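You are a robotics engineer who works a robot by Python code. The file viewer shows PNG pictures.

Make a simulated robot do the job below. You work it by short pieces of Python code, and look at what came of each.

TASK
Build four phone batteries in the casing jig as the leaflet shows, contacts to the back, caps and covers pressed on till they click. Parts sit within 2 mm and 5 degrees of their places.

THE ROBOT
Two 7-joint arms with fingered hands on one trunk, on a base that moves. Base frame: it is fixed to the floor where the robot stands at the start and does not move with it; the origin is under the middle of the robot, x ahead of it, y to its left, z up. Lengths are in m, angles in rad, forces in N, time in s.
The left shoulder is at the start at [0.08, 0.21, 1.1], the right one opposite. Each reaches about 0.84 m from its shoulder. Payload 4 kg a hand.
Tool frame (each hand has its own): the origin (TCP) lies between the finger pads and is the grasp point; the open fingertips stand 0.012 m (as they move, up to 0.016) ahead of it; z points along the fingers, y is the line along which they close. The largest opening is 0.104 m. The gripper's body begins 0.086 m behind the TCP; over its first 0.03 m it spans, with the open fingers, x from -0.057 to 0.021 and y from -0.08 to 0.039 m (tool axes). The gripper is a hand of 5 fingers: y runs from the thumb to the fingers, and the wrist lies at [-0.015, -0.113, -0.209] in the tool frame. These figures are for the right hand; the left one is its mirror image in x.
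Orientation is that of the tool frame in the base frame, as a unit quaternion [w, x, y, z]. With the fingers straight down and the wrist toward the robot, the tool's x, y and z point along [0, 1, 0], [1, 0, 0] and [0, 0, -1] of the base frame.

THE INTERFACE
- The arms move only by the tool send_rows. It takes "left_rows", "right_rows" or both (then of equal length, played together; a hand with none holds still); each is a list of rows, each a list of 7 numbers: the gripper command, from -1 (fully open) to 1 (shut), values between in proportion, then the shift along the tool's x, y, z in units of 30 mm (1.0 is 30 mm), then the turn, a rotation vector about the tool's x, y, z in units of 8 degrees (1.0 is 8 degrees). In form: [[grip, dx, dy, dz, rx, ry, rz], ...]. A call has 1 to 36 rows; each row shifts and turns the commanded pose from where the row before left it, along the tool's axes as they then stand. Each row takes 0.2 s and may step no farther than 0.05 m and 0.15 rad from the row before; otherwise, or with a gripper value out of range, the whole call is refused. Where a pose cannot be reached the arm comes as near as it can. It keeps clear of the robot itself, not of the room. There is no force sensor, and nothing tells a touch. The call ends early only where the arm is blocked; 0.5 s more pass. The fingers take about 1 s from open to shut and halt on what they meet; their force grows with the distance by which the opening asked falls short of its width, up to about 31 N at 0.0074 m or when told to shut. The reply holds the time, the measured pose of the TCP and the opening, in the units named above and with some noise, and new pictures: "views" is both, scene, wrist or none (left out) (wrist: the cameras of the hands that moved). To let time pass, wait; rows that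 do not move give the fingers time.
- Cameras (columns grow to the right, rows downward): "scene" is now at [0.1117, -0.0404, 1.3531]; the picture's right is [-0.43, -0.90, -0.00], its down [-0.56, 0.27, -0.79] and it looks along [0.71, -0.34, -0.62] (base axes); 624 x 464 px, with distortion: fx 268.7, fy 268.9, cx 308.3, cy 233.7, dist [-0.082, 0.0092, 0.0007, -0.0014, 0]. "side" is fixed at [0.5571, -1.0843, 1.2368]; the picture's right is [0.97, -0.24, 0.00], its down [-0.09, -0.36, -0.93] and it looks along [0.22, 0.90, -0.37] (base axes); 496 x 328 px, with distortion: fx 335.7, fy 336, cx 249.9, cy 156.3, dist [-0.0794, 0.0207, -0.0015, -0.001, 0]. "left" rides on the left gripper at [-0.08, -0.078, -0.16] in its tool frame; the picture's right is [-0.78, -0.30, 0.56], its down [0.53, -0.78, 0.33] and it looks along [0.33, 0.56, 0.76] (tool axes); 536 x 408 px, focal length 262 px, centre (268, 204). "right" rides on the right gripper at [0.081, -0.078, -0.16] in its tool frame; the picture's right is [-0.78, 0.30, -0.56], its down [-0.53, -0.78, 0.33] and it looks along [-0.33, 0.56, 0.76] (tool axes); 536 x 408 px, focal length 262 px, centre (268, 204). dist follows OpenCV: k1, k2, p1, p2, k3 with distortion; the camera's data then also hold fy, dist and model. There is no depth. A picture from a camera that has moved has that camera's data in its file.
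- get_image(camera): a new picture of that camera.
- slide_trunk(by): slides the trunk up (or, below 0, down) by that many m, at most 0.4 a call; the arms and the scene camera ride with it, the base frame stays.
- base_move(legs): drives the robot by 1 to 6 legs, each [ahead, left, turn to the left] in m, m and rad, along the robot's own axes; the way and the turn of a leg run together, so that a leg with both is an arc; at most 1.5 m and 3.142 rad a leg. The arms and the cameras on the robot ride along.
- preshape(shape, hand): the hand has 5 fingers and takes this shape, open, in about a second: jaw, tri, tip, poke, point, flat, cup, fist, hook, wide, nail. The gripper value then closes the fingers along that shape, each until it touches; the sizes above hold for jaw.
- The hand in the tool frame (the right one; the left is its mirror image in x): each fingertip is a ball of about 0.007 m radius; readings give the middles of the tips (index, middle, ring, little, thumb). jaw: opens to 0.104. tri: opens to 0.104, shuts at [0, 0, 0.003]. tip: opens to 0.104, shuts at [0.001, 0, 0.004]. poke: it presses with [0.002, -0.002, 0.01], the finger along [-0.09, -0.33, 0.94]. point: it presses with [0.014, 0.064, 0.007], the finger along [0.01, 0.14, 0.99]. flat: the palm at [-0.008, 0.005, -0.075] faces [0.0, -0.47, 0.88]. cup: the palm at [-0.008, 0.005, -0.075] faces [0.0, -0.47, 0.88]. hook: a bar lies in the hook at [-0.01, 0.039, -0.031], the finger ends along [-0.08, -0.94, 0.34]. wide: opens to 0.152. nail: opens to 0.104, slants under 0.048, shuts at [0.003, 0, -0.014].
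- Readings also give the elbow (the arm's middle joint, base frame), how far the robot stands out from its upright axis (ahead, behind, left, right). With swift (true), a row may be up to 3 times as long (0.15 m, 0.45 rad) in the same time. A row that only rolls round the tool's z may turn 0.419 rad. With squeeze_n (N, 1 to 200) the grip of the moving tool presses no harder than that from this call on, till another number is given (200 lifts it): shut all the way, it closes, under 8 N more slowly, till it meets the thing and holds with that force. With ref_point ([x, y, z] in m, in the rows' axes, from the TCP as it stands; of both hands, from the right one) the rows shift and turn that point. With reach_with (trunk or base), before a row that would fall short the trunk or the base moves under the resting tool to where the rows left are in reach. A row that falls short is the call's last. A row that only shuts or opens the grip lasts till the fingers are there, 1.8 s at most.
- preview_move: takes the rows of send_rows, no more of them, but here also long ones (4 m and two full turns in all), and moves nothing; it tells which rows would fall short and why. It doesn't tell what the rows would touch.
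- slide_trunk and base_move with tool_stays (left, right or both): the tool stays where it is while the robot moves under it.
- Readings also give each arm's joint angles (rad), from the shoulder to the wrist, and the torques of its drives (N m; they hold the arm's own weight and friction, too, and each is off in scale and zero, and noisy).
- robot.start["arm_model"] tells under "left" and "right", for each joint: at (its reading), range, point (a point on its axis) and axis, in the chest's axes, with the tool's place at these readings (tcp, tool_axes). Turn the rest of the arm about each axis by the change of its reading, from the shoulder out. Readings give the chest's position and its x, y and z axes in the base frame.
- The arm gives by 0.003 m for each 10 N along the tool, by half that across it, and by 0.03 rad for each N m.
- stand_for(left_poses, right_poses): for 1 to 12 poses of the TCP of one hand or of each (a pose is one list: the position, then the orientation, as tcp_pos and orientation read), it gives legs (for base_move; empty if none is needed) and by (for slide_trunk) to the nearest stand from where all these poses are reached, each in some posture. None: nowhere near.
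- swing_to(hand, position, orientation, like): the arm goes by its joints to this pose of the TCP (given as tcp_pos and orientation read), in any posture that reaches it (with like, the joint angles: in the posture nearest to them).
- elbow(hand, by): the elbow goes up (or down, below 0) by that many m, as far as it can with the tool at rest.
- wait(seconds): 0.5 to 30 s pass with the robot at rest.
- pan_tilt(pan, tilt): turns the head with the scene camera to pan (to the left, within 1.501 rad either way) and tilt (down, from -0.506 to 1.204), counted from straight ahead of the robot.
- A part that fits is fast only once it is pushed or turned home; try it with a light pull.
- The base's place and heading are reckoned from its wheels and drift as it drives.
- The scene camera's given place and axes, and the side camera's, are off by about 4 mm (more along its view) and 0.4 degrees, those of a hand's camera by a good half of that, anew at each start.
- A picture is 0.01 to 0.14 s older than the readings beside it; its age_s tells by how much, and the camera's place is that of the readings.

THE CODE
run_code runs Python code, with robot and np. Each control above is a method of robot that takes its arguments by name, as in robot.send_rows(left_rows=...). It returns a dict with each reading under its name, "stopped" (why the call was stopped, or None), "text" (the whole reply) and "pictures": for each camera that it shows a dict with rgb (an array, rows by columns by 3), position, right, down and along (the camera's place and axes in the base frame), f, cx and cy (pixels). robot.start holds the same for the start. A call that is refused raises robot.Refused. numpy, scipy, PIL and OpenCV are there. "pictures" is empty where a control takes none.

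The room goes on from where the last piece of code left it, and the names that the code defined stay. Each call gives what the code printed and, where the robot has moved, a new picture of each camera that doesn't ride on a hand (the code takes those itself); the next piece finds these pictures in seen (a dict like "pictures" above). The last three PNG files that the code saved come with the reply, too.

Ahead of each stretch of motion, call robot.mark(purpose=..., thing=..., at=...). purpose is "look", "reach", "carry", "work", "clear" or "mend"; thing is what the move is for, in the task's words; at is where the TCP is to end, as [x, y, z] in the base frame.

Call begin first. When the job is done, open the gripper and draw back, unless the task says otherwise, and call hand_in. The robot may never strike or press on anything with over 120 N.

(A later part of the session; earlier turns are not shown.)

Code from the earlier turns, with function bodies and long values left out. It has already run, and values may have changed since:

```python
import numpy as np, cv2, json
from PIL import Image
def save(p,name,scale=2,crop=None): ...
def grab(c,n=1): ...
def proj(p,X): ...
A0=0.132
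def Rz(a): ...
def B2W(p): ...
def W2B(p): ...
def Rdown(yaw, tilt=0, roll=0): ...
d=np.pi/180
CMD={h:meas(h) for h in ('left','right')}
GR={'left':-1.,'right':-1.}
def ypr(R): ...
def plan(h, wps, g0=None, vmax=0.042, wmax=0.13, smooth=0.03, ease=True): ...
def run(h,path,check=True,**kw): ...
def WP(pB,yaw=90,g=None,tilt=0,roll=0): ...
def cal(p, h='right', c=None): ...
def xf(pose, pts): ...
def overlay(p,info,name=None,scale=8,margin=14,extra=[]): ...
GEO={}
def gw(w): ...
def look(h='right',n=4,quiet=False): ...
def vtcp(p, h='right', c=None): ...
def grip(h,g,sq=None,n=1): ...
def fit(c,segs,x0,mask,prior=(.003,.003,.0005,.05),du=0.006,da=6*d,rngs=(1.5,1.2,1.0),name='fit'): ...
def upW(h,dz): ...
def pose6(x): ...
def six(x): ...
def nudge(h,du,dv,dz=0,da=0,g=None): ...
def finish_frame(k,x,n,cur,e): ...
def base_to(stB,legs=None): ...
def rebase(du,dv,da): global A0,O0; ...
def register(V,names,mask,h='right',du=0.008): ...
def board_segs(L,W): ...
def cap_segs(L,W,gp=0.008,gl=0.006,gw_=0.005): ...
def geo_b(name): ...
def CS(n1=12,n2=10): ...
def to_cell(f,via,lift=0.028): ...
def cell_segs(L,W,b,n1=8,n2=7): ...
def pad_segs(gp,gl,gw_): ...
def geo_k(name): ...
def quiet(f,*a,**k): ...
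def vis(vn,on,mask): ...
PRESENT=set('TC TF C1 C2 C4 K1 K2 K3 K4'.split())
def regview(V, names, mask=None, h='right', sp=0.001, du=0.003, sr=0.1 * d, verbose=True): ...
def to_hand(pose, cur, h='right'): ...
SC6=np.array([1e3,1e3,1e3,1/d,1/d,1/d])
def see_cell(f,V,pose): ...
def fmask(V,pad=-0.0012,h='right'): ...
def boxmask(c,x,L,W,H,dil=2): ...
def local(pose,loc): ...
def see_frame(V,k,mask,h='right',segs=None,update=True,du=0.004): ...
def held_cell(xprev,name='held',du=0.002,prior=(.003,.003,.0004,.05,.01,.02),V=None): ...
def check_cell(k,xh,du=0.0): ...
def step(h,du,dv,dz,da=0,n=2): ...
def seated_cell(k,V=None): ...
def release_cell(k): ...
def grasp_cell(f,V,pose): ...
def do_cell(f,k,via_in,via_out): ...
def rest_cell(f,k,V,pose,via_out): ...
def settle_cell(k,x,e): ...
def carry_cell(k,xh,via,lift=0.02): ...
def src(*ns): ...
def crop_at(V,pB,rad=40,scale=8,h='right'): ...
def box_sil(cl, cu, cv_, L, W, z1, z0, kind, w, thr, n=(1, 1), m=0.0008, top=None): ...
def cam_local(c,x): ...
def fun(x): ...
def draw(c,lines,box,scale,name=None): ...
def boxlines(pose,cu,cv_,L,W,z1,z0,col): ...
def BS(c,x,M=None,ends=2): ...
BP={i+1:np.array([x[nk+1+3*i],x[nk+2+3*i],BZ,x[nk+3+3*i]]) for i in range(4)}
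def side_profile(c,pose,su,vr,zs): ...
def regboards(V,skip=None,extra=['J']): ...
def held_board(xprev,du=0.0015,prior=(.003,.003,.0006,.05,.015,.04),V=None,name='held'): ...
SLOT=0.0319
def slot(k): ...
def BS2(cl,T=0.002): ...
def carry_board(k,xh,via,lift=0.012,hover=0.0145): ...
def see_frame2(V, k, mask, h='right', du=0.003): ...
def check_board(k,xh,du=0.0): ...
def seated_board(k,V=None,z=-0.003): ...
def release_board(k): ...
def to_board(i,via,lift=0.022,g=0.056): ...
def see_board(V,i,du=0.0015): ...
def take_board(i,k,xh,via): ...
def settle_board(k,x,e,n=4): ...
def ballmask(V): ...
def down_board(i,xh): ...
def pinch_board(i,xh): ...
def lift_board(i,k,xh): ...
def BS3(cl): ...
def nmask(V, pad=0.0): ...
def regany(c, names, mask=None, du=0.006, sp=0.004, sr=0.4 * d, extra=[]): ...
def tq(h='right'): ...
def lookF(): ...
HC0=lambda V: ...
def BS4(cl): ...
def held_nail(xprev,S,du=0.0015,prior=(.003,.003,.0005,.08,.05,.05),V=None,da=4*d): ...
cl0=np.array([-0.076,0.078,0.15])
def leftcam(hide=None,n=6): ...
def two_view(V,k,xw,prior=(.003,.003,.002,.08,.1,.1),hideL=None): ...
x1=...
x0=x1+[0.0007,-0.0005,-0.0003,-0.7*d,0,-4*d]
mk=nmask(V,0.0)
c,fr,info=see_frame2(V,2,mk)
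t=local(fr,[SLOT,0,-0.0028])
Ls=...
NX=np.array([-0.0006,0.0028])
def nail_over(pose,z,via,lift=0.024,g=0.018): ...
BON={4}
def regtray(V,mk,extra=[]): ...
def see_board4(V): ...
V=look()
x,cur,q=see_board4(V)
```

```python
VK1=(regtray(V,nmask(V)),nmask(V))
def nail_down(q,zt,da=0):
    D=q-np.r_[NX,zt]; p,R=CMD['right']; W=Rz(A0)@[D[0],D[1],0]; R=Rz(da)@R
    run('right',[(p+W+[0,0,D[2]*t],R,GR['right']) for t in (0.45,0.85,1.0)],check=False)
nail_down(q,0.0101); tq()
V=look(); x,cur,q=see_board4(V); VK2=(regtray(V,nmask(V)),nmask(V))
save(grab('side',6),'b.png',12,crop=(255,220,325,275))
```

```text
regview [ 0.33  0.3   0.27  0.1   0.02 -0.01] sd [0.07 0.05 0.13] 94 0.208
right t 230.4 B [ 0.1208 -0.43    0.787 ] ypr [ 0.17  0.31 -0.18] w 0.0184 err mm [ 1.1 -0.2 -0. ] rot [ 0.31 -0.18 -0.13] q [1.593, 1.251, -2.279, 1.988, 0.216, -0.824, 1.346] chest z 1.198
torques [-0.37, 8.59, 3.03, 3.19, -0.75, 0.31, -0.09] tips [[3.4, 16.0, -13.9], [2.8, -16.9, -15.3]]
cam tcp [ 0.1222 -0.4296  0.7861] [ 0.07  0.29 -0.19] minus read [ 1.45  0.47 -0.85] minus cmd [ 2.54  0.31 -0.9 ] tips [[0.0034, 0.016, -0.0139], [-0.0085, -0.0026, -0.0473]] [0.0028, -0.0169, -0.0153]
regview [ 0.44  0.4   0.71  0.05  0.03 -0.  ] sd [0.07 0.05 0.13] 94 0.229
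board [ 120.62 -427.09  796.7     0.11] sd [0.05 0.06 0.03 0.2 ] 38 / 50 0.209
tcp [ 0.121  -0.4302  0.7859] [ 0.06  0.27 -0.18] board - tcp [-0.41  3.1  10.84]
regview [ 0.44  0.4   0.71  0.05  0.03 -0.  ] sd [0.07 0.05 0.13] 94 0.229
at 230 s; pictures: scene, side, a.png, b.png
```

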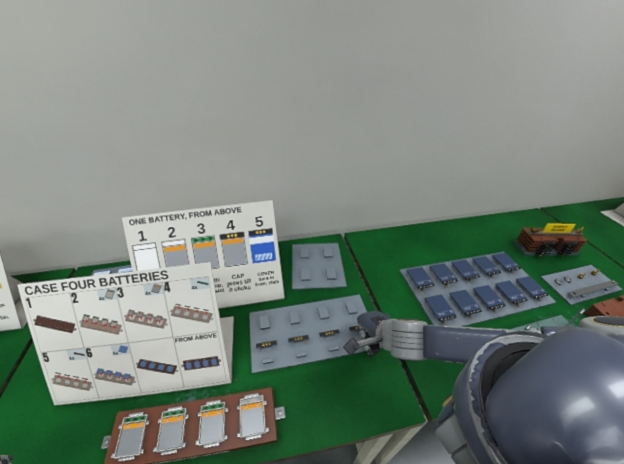

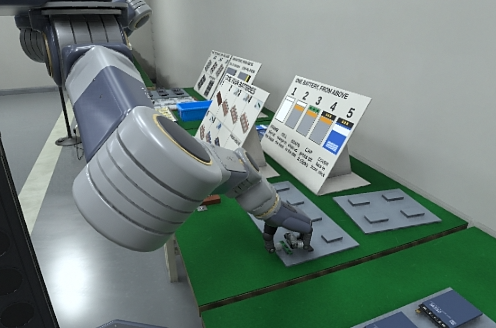

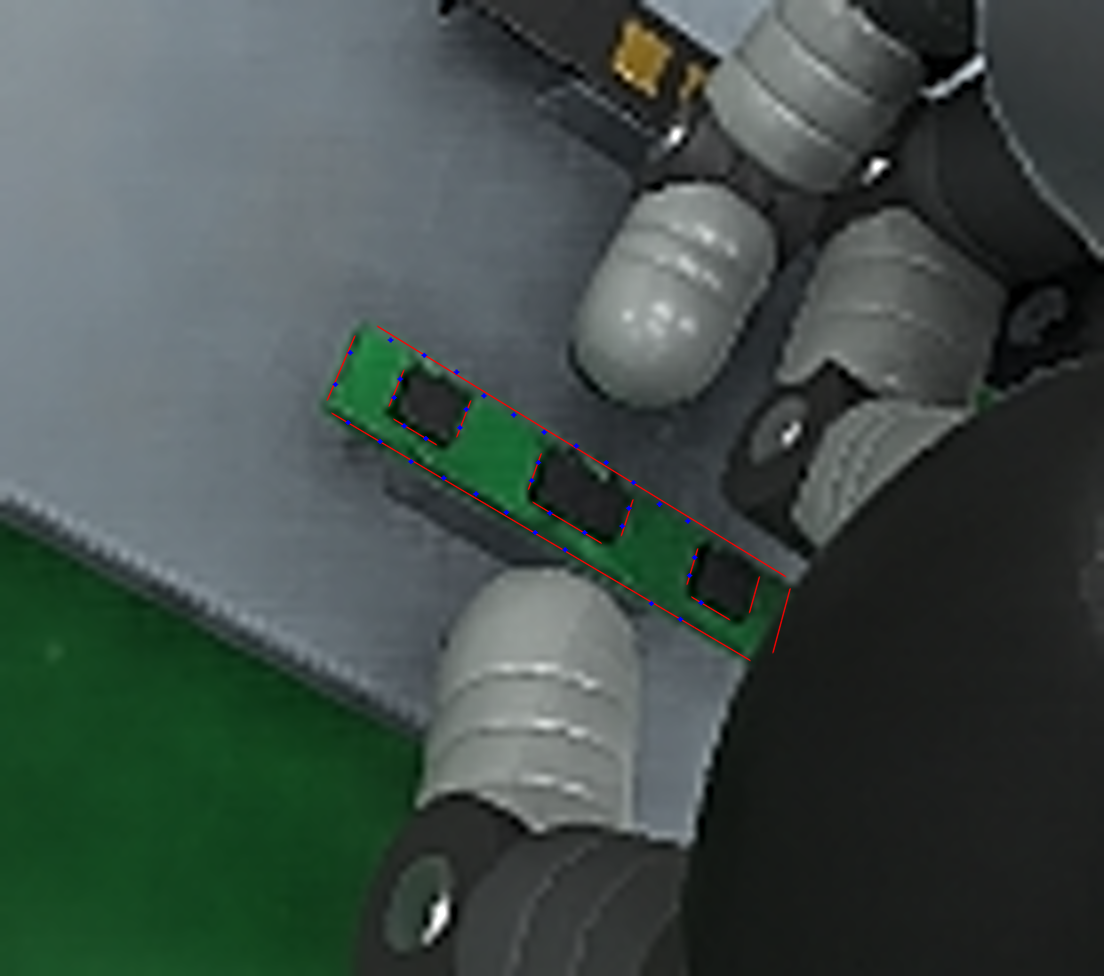

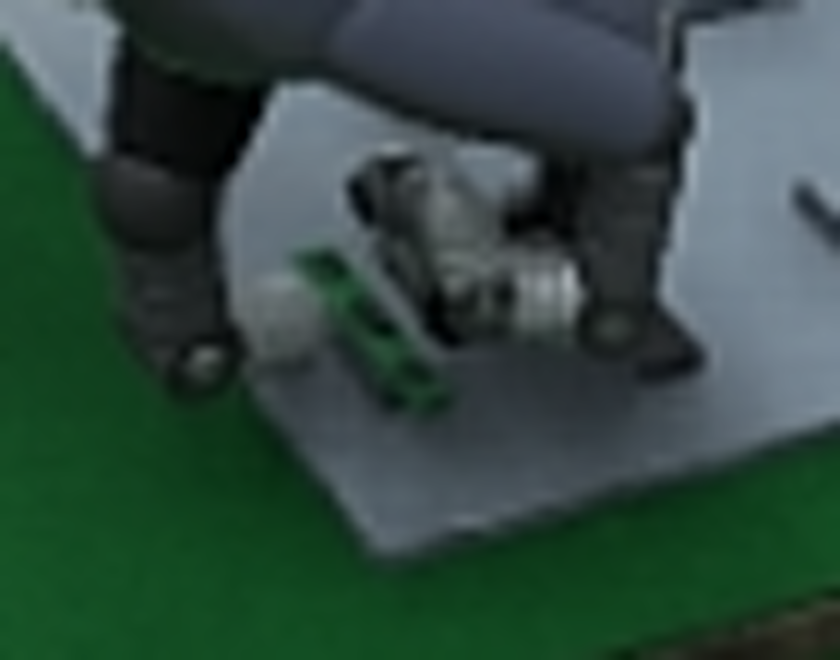

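```python
grip('right',1,5); tq()
robot.mark(purpose='carry',thing='board 4 to frame 4',at=B2W(slot(3)[:3]+[0,-0.003,-0.007]).tolist())
p,R=CMD['right']; run('right',[(p+[0,0,z],R,1) for z in (0.002,0.006,0.013,0.02)],check=False); tq()
V,xn,i=held_nail(np.array([-0.002,0.0031,0.0095,0,-4*d,0]),BS4(cl0),du=0.002,prior=(.003,.003,.0005,.08,.1,.1),da=5*d)
save(grab('side',6),'b.png',12,crop=(255,215,325,275)); save(V,'c.png',10,crop=(205,195,305,295))
```

```text
right t 231.9 B [ 0.122  -0.4291  0.7871] ypr [ 0.17  0.31 -0.18] w 0.0037 err mm [2.3 0.8 0.1] rot [ 0.31 -0.18 -0.13] q [1.593, 1.253, -2.278, 1.988, 0.218, -0.824, 1.344] chest z 1.198
torques [-0.37, 8.8, 1.97, 3.74, -0.25, 0.21, -0.08] tips [[3.6, 8.2, -13.0], [2.4, -10.7, -16.4]]
right t 233.2 B [ 0.1221 -0.4282  0.8063] ypr [ 0.17  0.31 -0.18] w 0.0014 err mm [ 2.5  1.7 -0.7] rot [ 0.31 -0.18 -0.13] q [1.59, 1.3, -2.241, 2.039, 0.276, -0.85, 1.332] chest z 1.198
torques [-0.78, 8.55, 2.79, 3.28, -0.84, 0.15, 0.02] tips [[4.1, 5.0, -13.8], [2.7, -12.0, -15.0]]
held [ -3.27   2.94   9.59   1.4   -4.32 -16.33] sd [0.17 0.16 0.33 0.24 0.56 1.94] 26 / 50 0.119
at 233 s; pictures: scene, side, a.png, b.png, c.png
```

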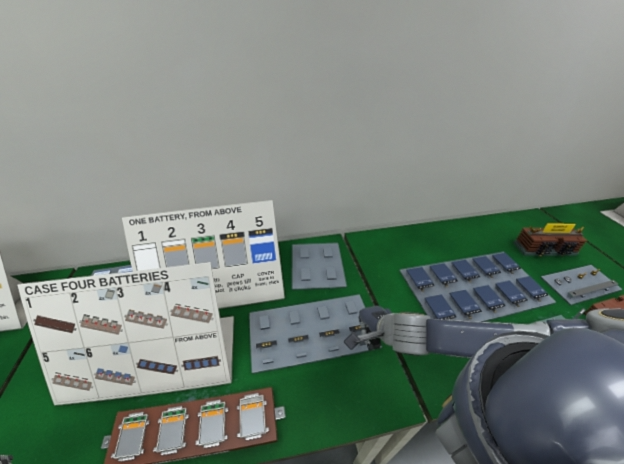

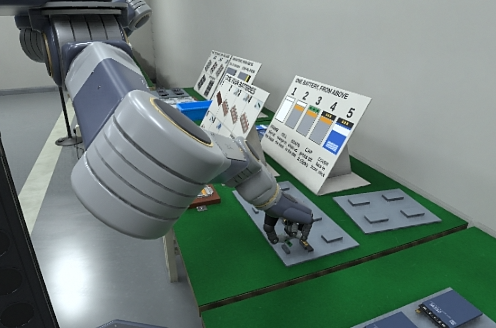

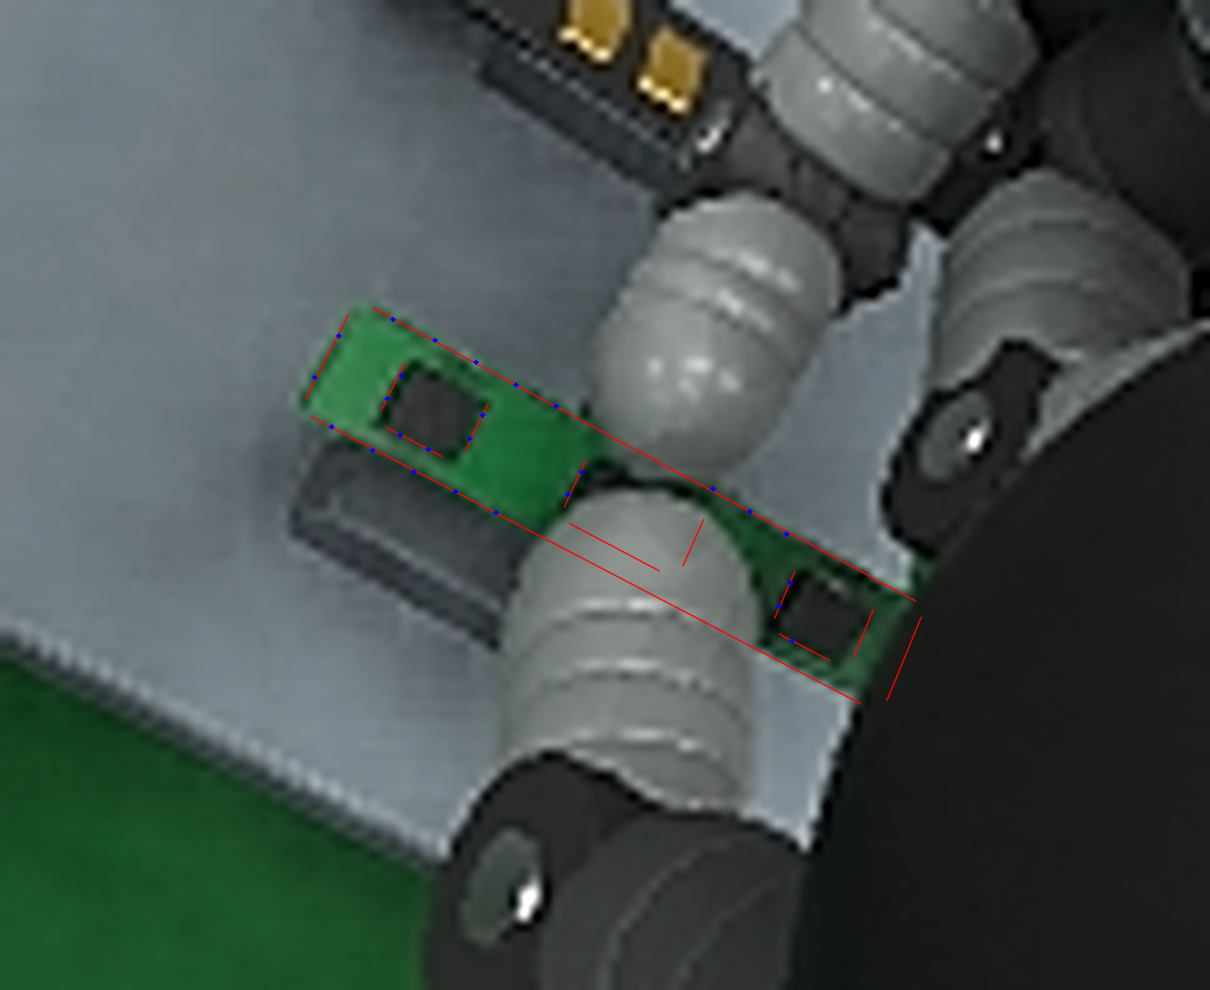

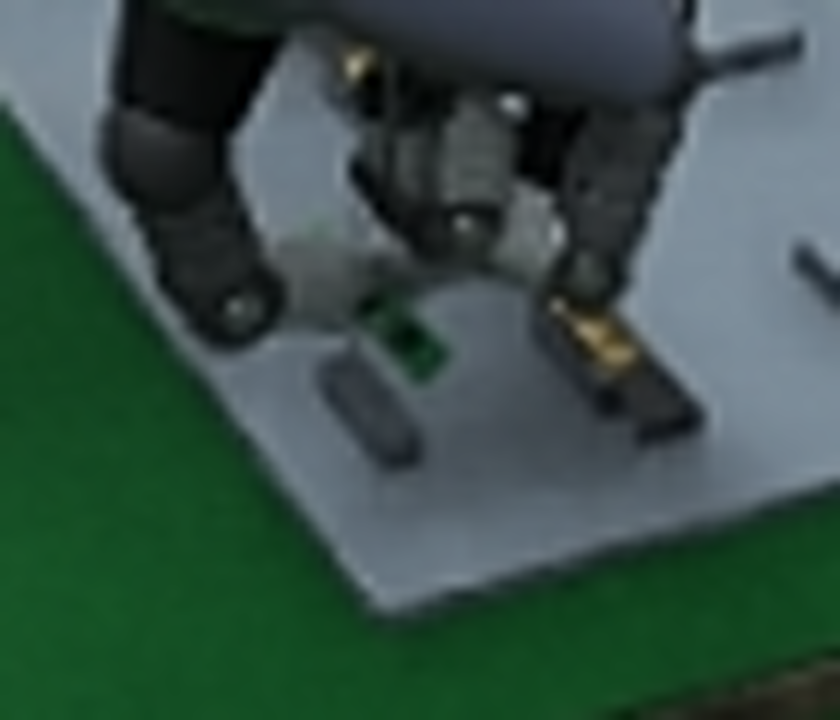

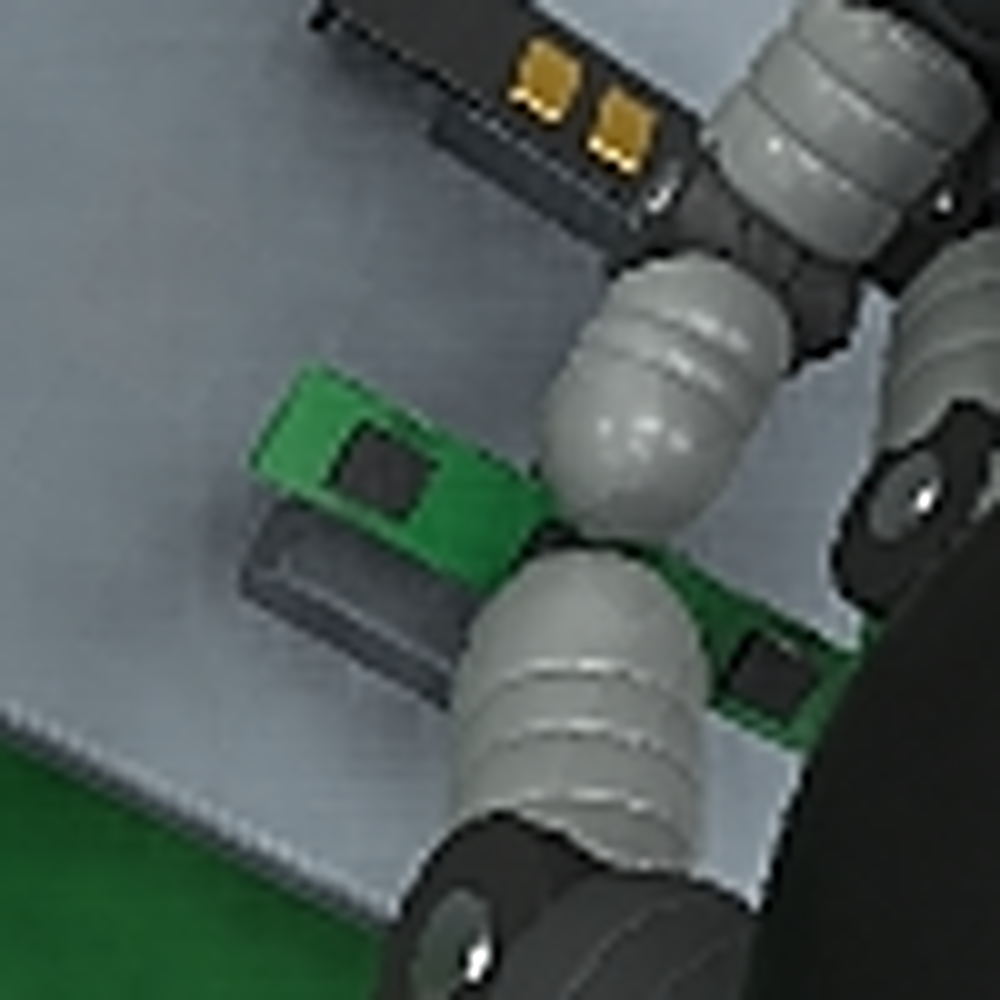

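```python
t=slot(3); pT=t[:3]-np.array([xn[0],xn[1],0]); pT[2]=0.803; a=t[3]/d-1.2
run('right',plan('right',[WP([0.10,-0.37,0.812],0),WP([0.045,-0.21,0.813],a),WP([pT[0]-0.001,pT[1]-0.001,0.812],a),WP([pT[0]-0.001,pT[1]-0.001,pT[2]],a)],vmax=0.026,smooth=0.01)); tq()
V,xn,i=held_nail(xn,BS4(cl0),prior=(.003,.003,.0003,.08,.1,.1))
assert i['n']>15
cur=vtcp(cal(V)); M_=Rz(-A0)@cur[1]@Rdown(0).T; xw=np.r_[W2B(cur[0])+M_@xn[:3],xn[3]+a*d,xn[4:]]
xw,tgt,cur,c,cl_=two_view(V,3,xw,prior=(.003,.003,.0003,.05,.08,.08))
```

```text
right t 237.0 B [ 0.0341 -0.1331  0.8028] ypr [-0.88  0.16 -0.01] w 0.0007 err mm [ 2.9  0.4 -0.2] rot [ 0.16 -0.01  0.3 ] q [0.445, 0.541, -1.705, 1.852, -0.115, -1.759, 1.543] chest z 1.1991
torques [-0.3, 5.25, 1.5, 4.88, -0.98, 0.1, -0.06] tips [[3.9, 6.1, -13.5], [2.2, -11.0, -15.2]]
held [ -2.68   3.2    9.44   2.58  -4.49 -13.11] sd [0.1  0.1  0.2  0.21 0.51 1.51] 25 / 50 0.098
regview [ 0.96  1.47  0.54 -0.1  -0.03  0.03] sd [0.02 0.02 0.08] 54 0.119
frame 3 off nest [-0.46  0.15  1.28 -0.25] -> [-0.47  0.15  1.29 -0.25] 72 0.103
regany [-0.02  0.02  0.02  0.    0.   -0.  ] sd [0.16 0.18 0.15 0.03 0.03 0.04] 128 0.099
board [  31.69 -129.56  811.82    1.4    -4.49  -13.11] sd [9000.   9000.   9000.    515.66  515.66  515.66] 0 9 left n 0
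vs slot: centre top [ 2.73 -0.35  9.43] left end bottom [ 2.85 22.91  5.53] right end bottom [  3.52 -23.92   9.44] tcp [ 0.0334 -0.1342  0.8018]
at 237 s; pictures: scene, side, a.png
```

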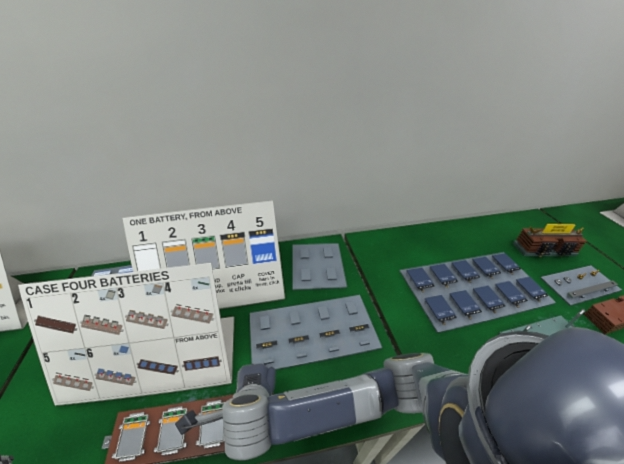

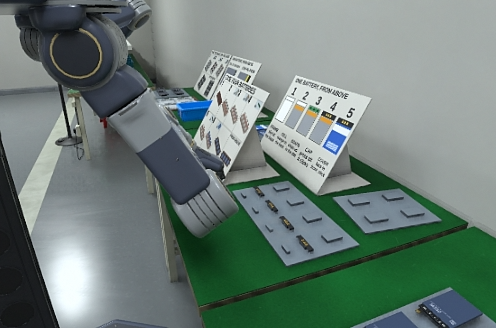

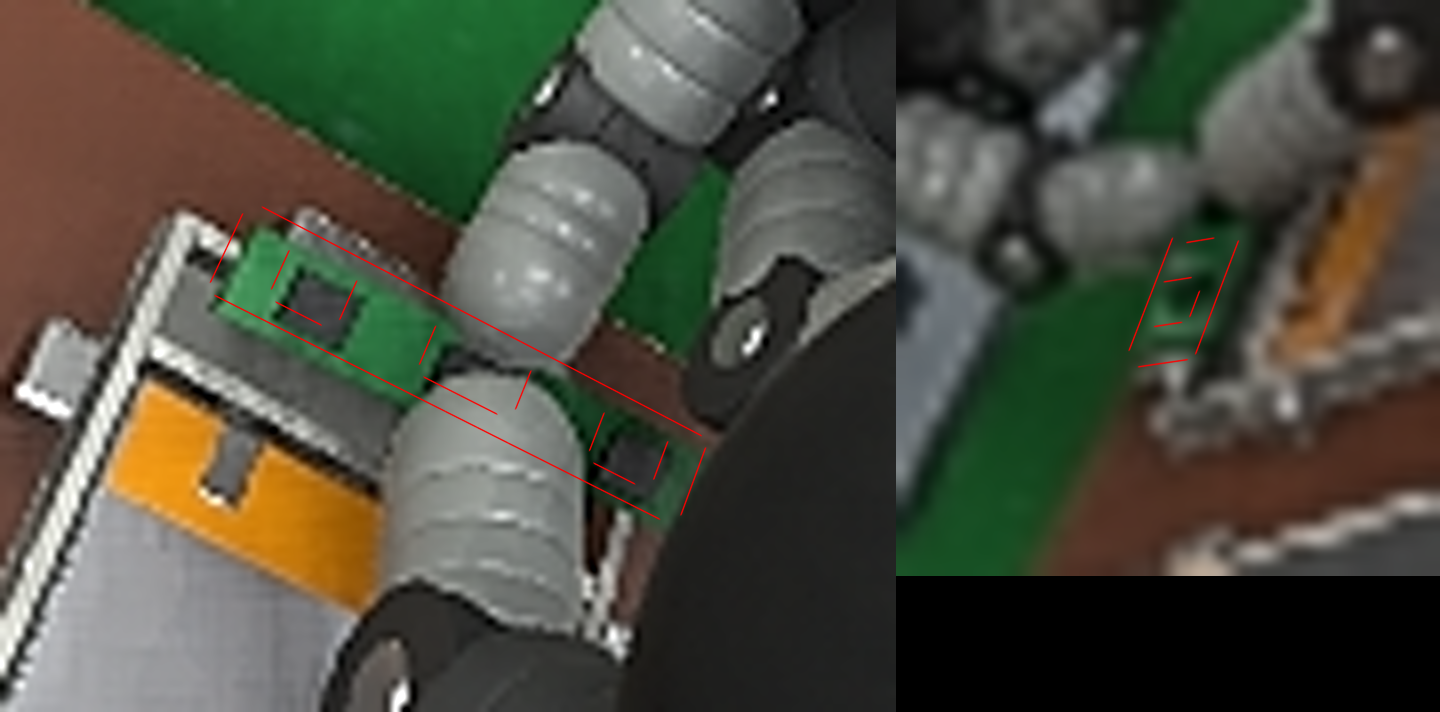

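```python
def hand2world(xn,cur):
    M_=Rz(-A0)@cur[1]@Rdown(0).T; M=M_@pose6(xn); n_=M[:,2]; ax=np.cross([0,0,1.],n_); s=np.linalg.norm(ax); rv=ax/s*np.arcsin(s) if s>1e-9 else np.zeros(3)
    Y=cv2.Rodrigues(rv)[0].T@M; return np.r_[W2B(cur[0])+M_@xn[:3],np.arctan2(Y[1,0],Y[0,0]),rv[:2]]
def nail_check(k,xn,V=None,du=0.0008):
    V,xn,i=held_nail(xn,BS4(cl0),du=du,da=1*d,prior=(.002,.002,.0002,.05,.08,.08),V=V); assert i['n']>12,'lost'
    mk=nmask(V,0.0)|boxmask(HC0(V),xn+[0,0,0.0012,0,0,0],0.009,0.049,0.0034,1)
    c,fr,inf=see_frame2(V,k,mk); cur=vtcp(c); x=hand2world(xn,cur); tgt=local(fr,[SLOT,0,0])
    Mi=Rz(-tgt[3]); P=lambda q:((W2B(xf(x,q))-tgt[:3])@Mi.T*1e3).round(2)
    print('board',(x*SC6).round(2),'yaw vs slot',round((x[3]-tgt[3])/d,2)); print('vs slot: centre mid',P([[0,0,-0.001]])[0],'left end bottom',P([[0,0.0235,-0.002]])[0],'right end bottom',P([[0,-0.0235,-0.002]])[0],'tcp',W2B(cur[0]).round(4))
    cl_=leftcam(); Ls=boxlines(x,0,0,0.008,0.047,0,0,(255,0,0)); u=proj(cl_,B2W(tgt[:3]))[0].astype(int)
    Image.fromarray(np.hstack([draw(cl_,Ls,(u[0]-20,u[1]-20,u[0]+20,u[1]+20),16),draw(cl_,[],(u[0]-20,u[1]-20,u[0]+20,u[1]+20),16)])).save('b.png')
    return V,xn,x,tgt,cur,P([[0,0,-0.001]])[0]*1e-3
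V,xn,xw,tgt,cur,e=nail_check(3,xn,V)
```

```text
held [ -2.64   3.18   9.38   2.56  -4.53 -12.82] sd [0.07 0.07 0.13 0.2  0.47 1.41] 26 / 50 0.1
regview [ 0.96  1.47  0.54 -0.1  -0.03  0.03] sd [0.02 0.02 0.08] 54 0.119
frame 3 off nest [-0.46  0.15  1.28 -0.25] -> [-0.47  0.15  1.29 -0.25] 72 0.103
board [  30.76 -131.06  811.22    1.73   -4.52  -12.81] yaw vs slot 1.7
vs slot: centre mid [ 2.02 -1.93  7.85] left end bottom [ 1.77 21.4   4.89] right end bottom [  2.72 -25.42   8.87] tcp [ 0.0334 -0.1342  0.8018]
regany [-0.02  0.02  0.02  0.    0.   -0.  ] sd [0.16 0.18 0.15 0.03 0.03 0.04] 128 0.099
at 237 s; pictures: a.png, b.png
```

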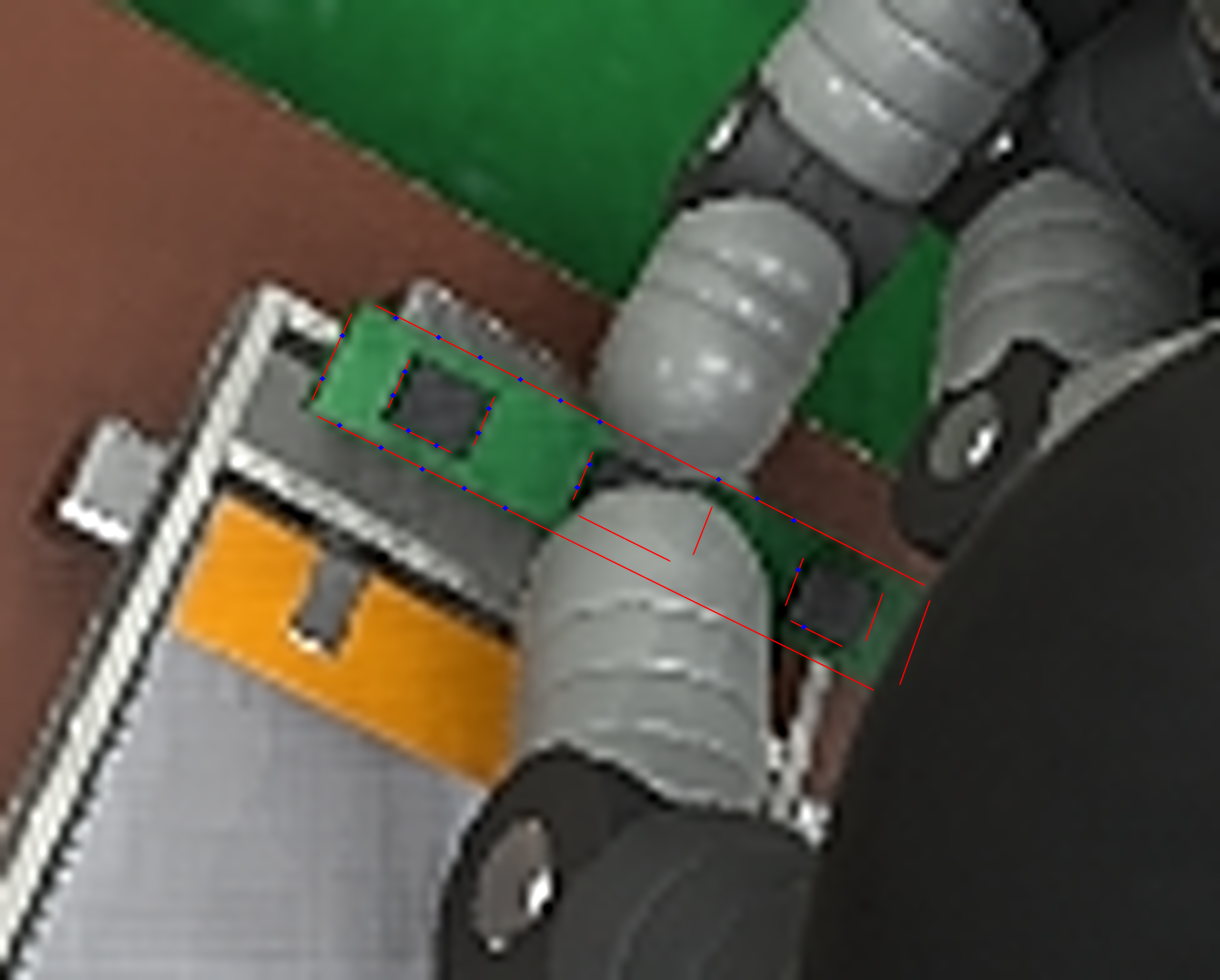

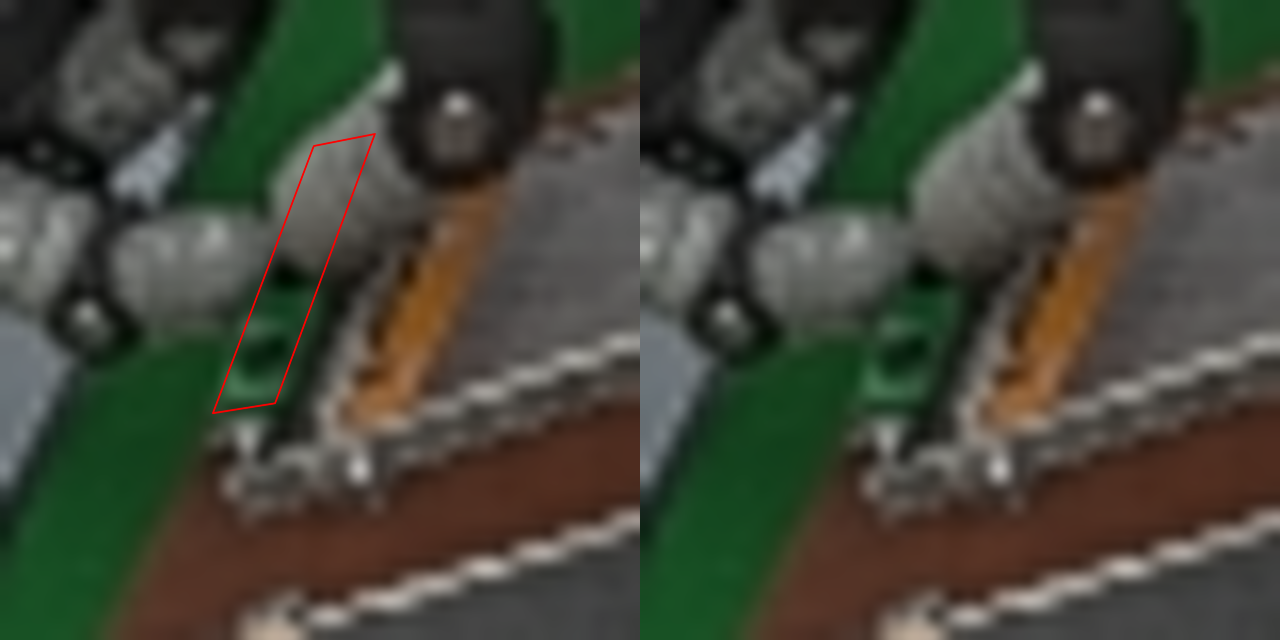

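```python
step('right',-0.0018,0.0016,-0.0037,-1.55*d); tq()
V,xn,xw,tgt,cur,e=nail_check(3,xn)
```

```text
right t 237.9 B [ 0.0314 -0.1308  0.7997] ypr [-2.59  0.16 -0.01] w 0.0006 err mm [1.9 1.1 0.4] rot [ 0.16 -0.01  0.15] q [0.419, 0.527, -1.688, 1.834, -0.127, -1.775, 1.566] chest z 1.1991
torques [-0.01, 5.58, 1.3, 4.38, -0.98, 0.1, -0.03] tips [[3.9, 6.1, -13.5], [2.2, -11.0, -15.2]]
held [ -2.61   3.08   9.32   2.36  -5.23 -12.69] sd [0.07 0.07 0.13 0.21 0.5  1.41] 25 / 50 0.099
regview [ 0.04  1.87  0.93 -0.14  0.05 -0.  ] sd [0.03 0.03 0.11] 54 0.163
frame 3 off nest [-0.42  0.17  1.29 -0.23] -> [-0.42  0.17  1.3  -0.23] 70 0.09
board [  28.74 -130.13  808.12   -0.1    -5.7   -12.45] yaw vs slot -0.15
vs slot: centre mid [-0.05 -1.05  4.75] left end bottom [ 0.48 22.24  1.48] right end bottom [ -0.15 -24.53   6.09] tcp [ 0.0312 -0.1333  0.7988]
regany [-0.02  0.02  0.02  0.    0.   -0.  ] sd [0.16 0.18 0.15 0.03 0.03 0.04] 128 0.099
at 238 s; pictures: scene, side, a.png, b.png
```

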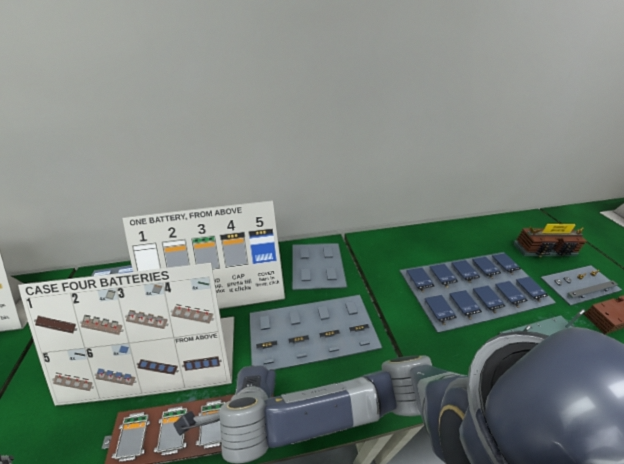

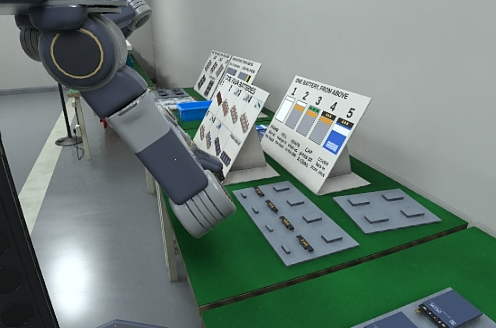

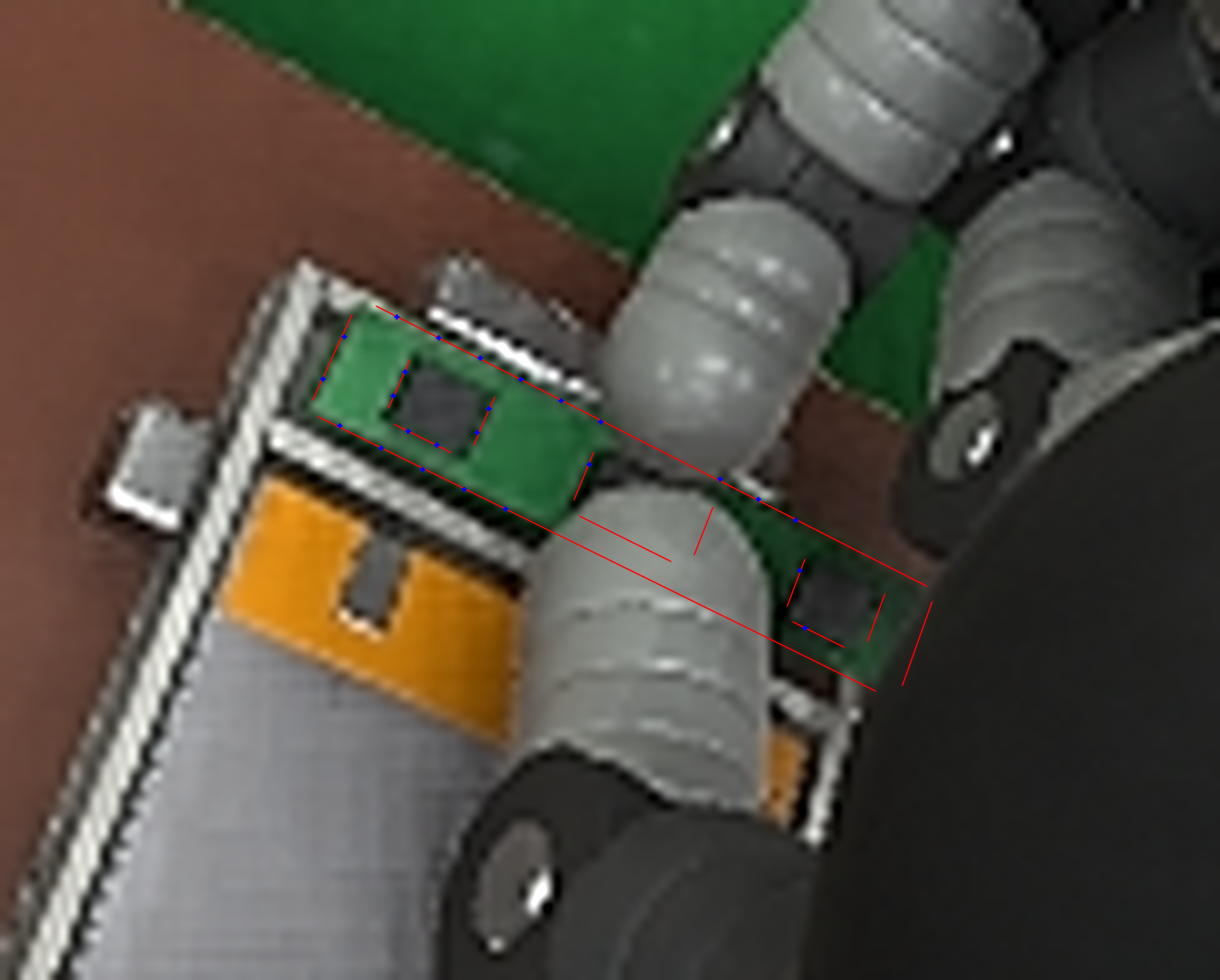

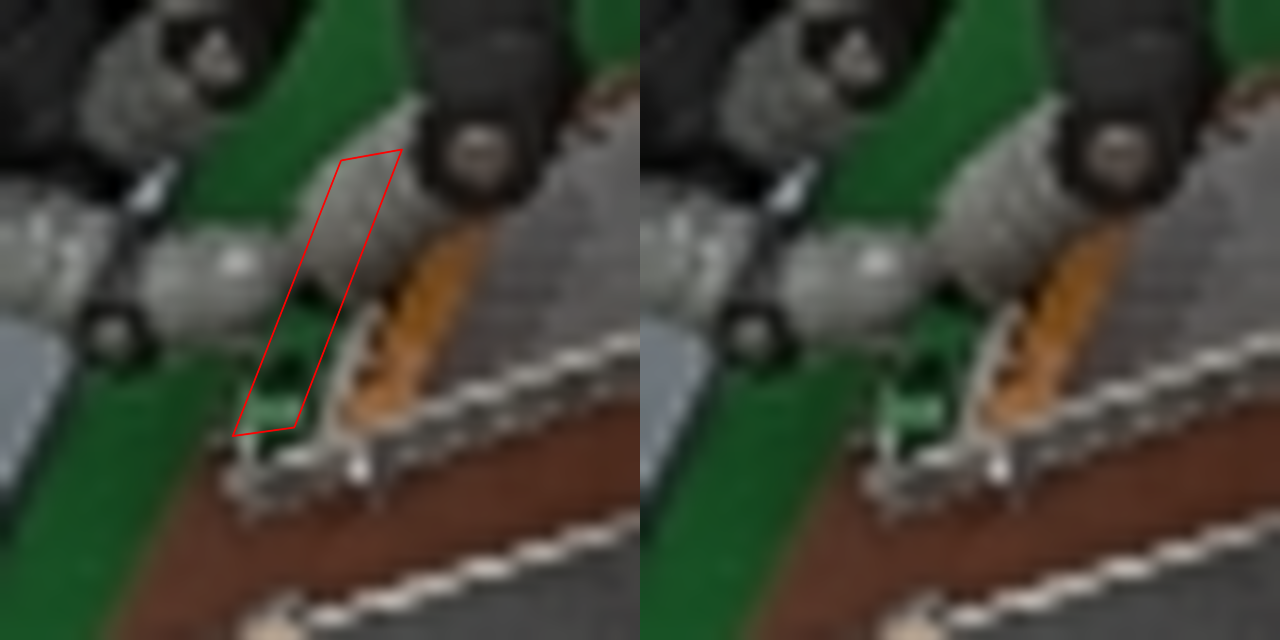

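```python
p,R=CMD['right']; run('right',[(p+Rz(A0)@[0,0.0005,-0.002],R,1),(p+Rz(A0)@[0,0.001,-0.0036],R,1)],check=False); tq()
V,xn,xw,tgt,cur,e=nail_check(3,xn)
```

```text
right t 238.6 B [ 0.0314 -0.1306  0.7964] ypr [-2.59  0.16 -0.01] w 0.0007 err mm [2.  0.3 0.7] rot [ 0.16 -0.01  0.15] q [0.417, 0.524, -1.689, 1.824, -0.131, -1.768, 1.569] chest z 1.1992
torques [-0.67, 4.95, 1.64, 4.21, -0.86, 0.14, 0.0] tips [[3.9, 6.1, -13.5], [2.2, -11.0, -15.2]]
held [ -2.55   2.95   9.16   2.5   -5.78 -19.27] sd [0.11 0.11 0.21 0.29 0.74 2.03] 25 / 50 0.131
regview [ 0.08  1.29  0.15 -0.1   0.03  0.  ] sd [0.02 0.02 0.09] 55 0.152
frame 3 off nest [-0.48  0.16  1.29 -0.21] -> [-0.48  0.16  1.3  -0.21] 65 0.089
board [  28.87 -129.37  805.08    0.     -6.53  -19.03] yaw vs slot -0.07
vs slot: centre mid [ 0.25 -0.3   1.74] left end bottom [ 1.04 22.94 -1.82] right end bottom [  0.11 -23.76   3.43] tcp [ 0.0313 -0.1324  0.7959]
regany [-0.02  0.02  0.02  0.    0.   -0.  ] sd [0.16 0.18 0.15 0.03 0.03 0.04] 128 0.099
at 239 s; pictures: scene, side, a.png, b.png
```

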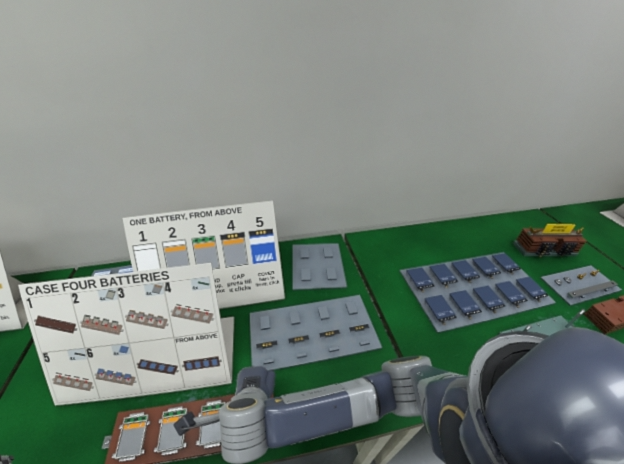

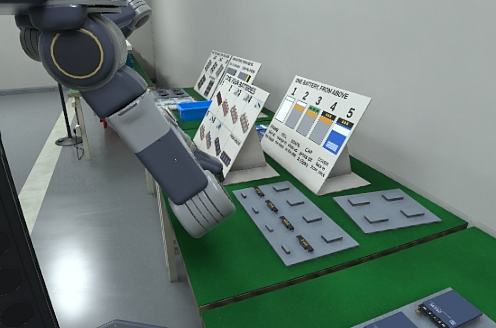

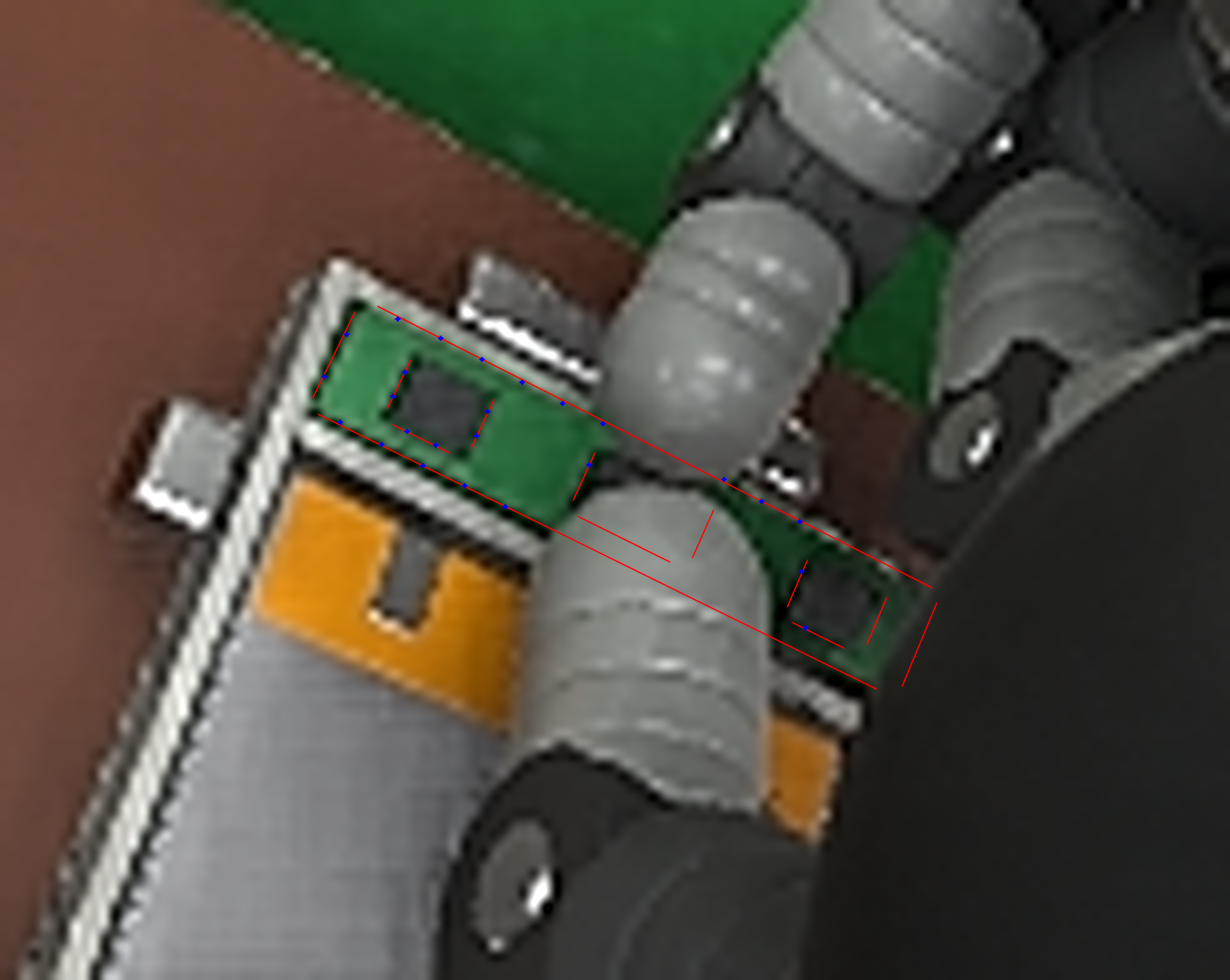

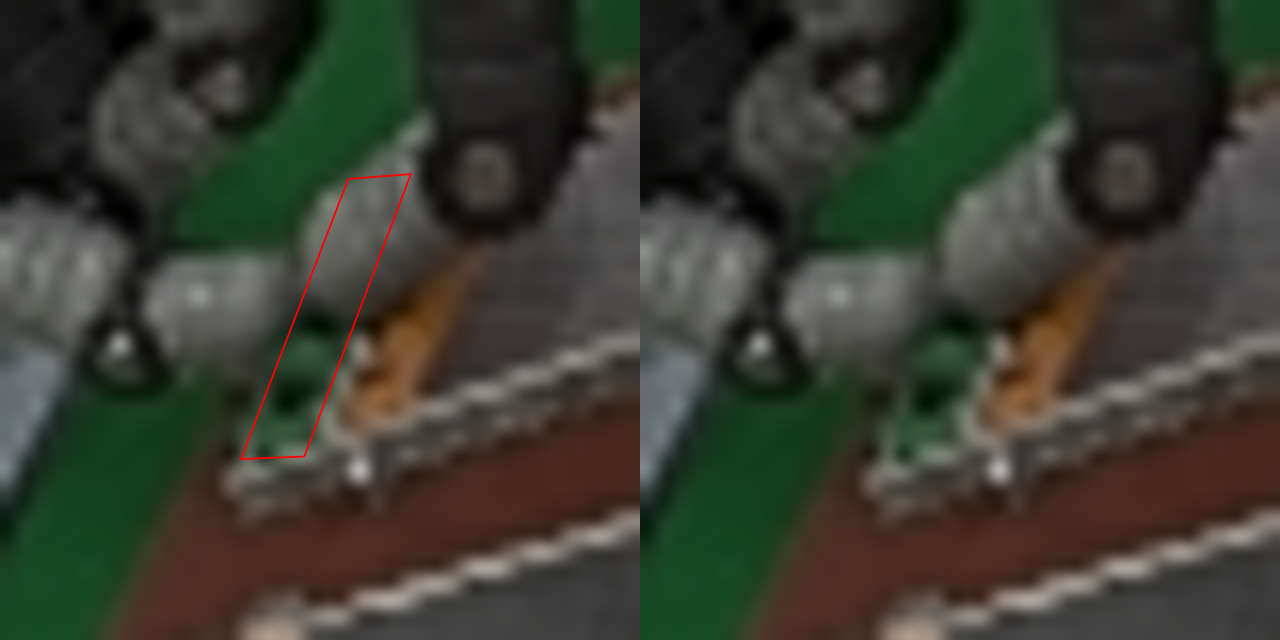

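```python
robot.mark(purpose='clear',thing='board in frame 4',at=(CMD['right'][0]+[0,0,0.025]).tolist())
grip('right',gw(0.018)); tq()
V=look(quiet=True); save(V,'b.png',10,crop=(200,195,300,295))
mk=nmask(V,0.0); c,fr,info=see_frame2(V,3,mk); t=local(fr,[SLOT,0,-0.0022])
Ls=boxlines(t,0,0,0.008,0.047,0,0,(255,0,0))+sum([boxlines(t,0,p,0.0052,w,0.0015,0.0015,(255,255,0)) for p,w in ((0.016,0.006),(0,0.009),(-0.016,0.006))],[])
draw(c,Ls,(200,195,300,295),10,'a.png'); save(V,'c.png',2)
```

```text
right t 240.1 B [ 0.0314 -0.1304  0.796 ] ypr [-2.59  0.16 -0.01] w 0.0187 err mm [1.9 0.5 0.3] rot [ 0.16 -0.01  0.15] q [0.417, 0.524, -1.689, 1.824, -0.131, -1.766, 1.569] chest z 1.1991
torques [-0.32, 5.73, 1.53, 4.51, -0.98, 0.03, -0.03] tips [[3.0, 17.1, -12.6], [2.4, -17.0, -14.4]]
regview [ 0.13  1.19  0.23 -0.09 -0.01  0.01] sd [0.02 0.02 0.06] 60 0.116
frame 3 off nest [-0.45  0.03  0.87 -0.22] -> [-0.53  0.17  1.15 -0.22] 87 0.065
at 240 s; pictures: scene, side, b.png, a.png, c.png
```

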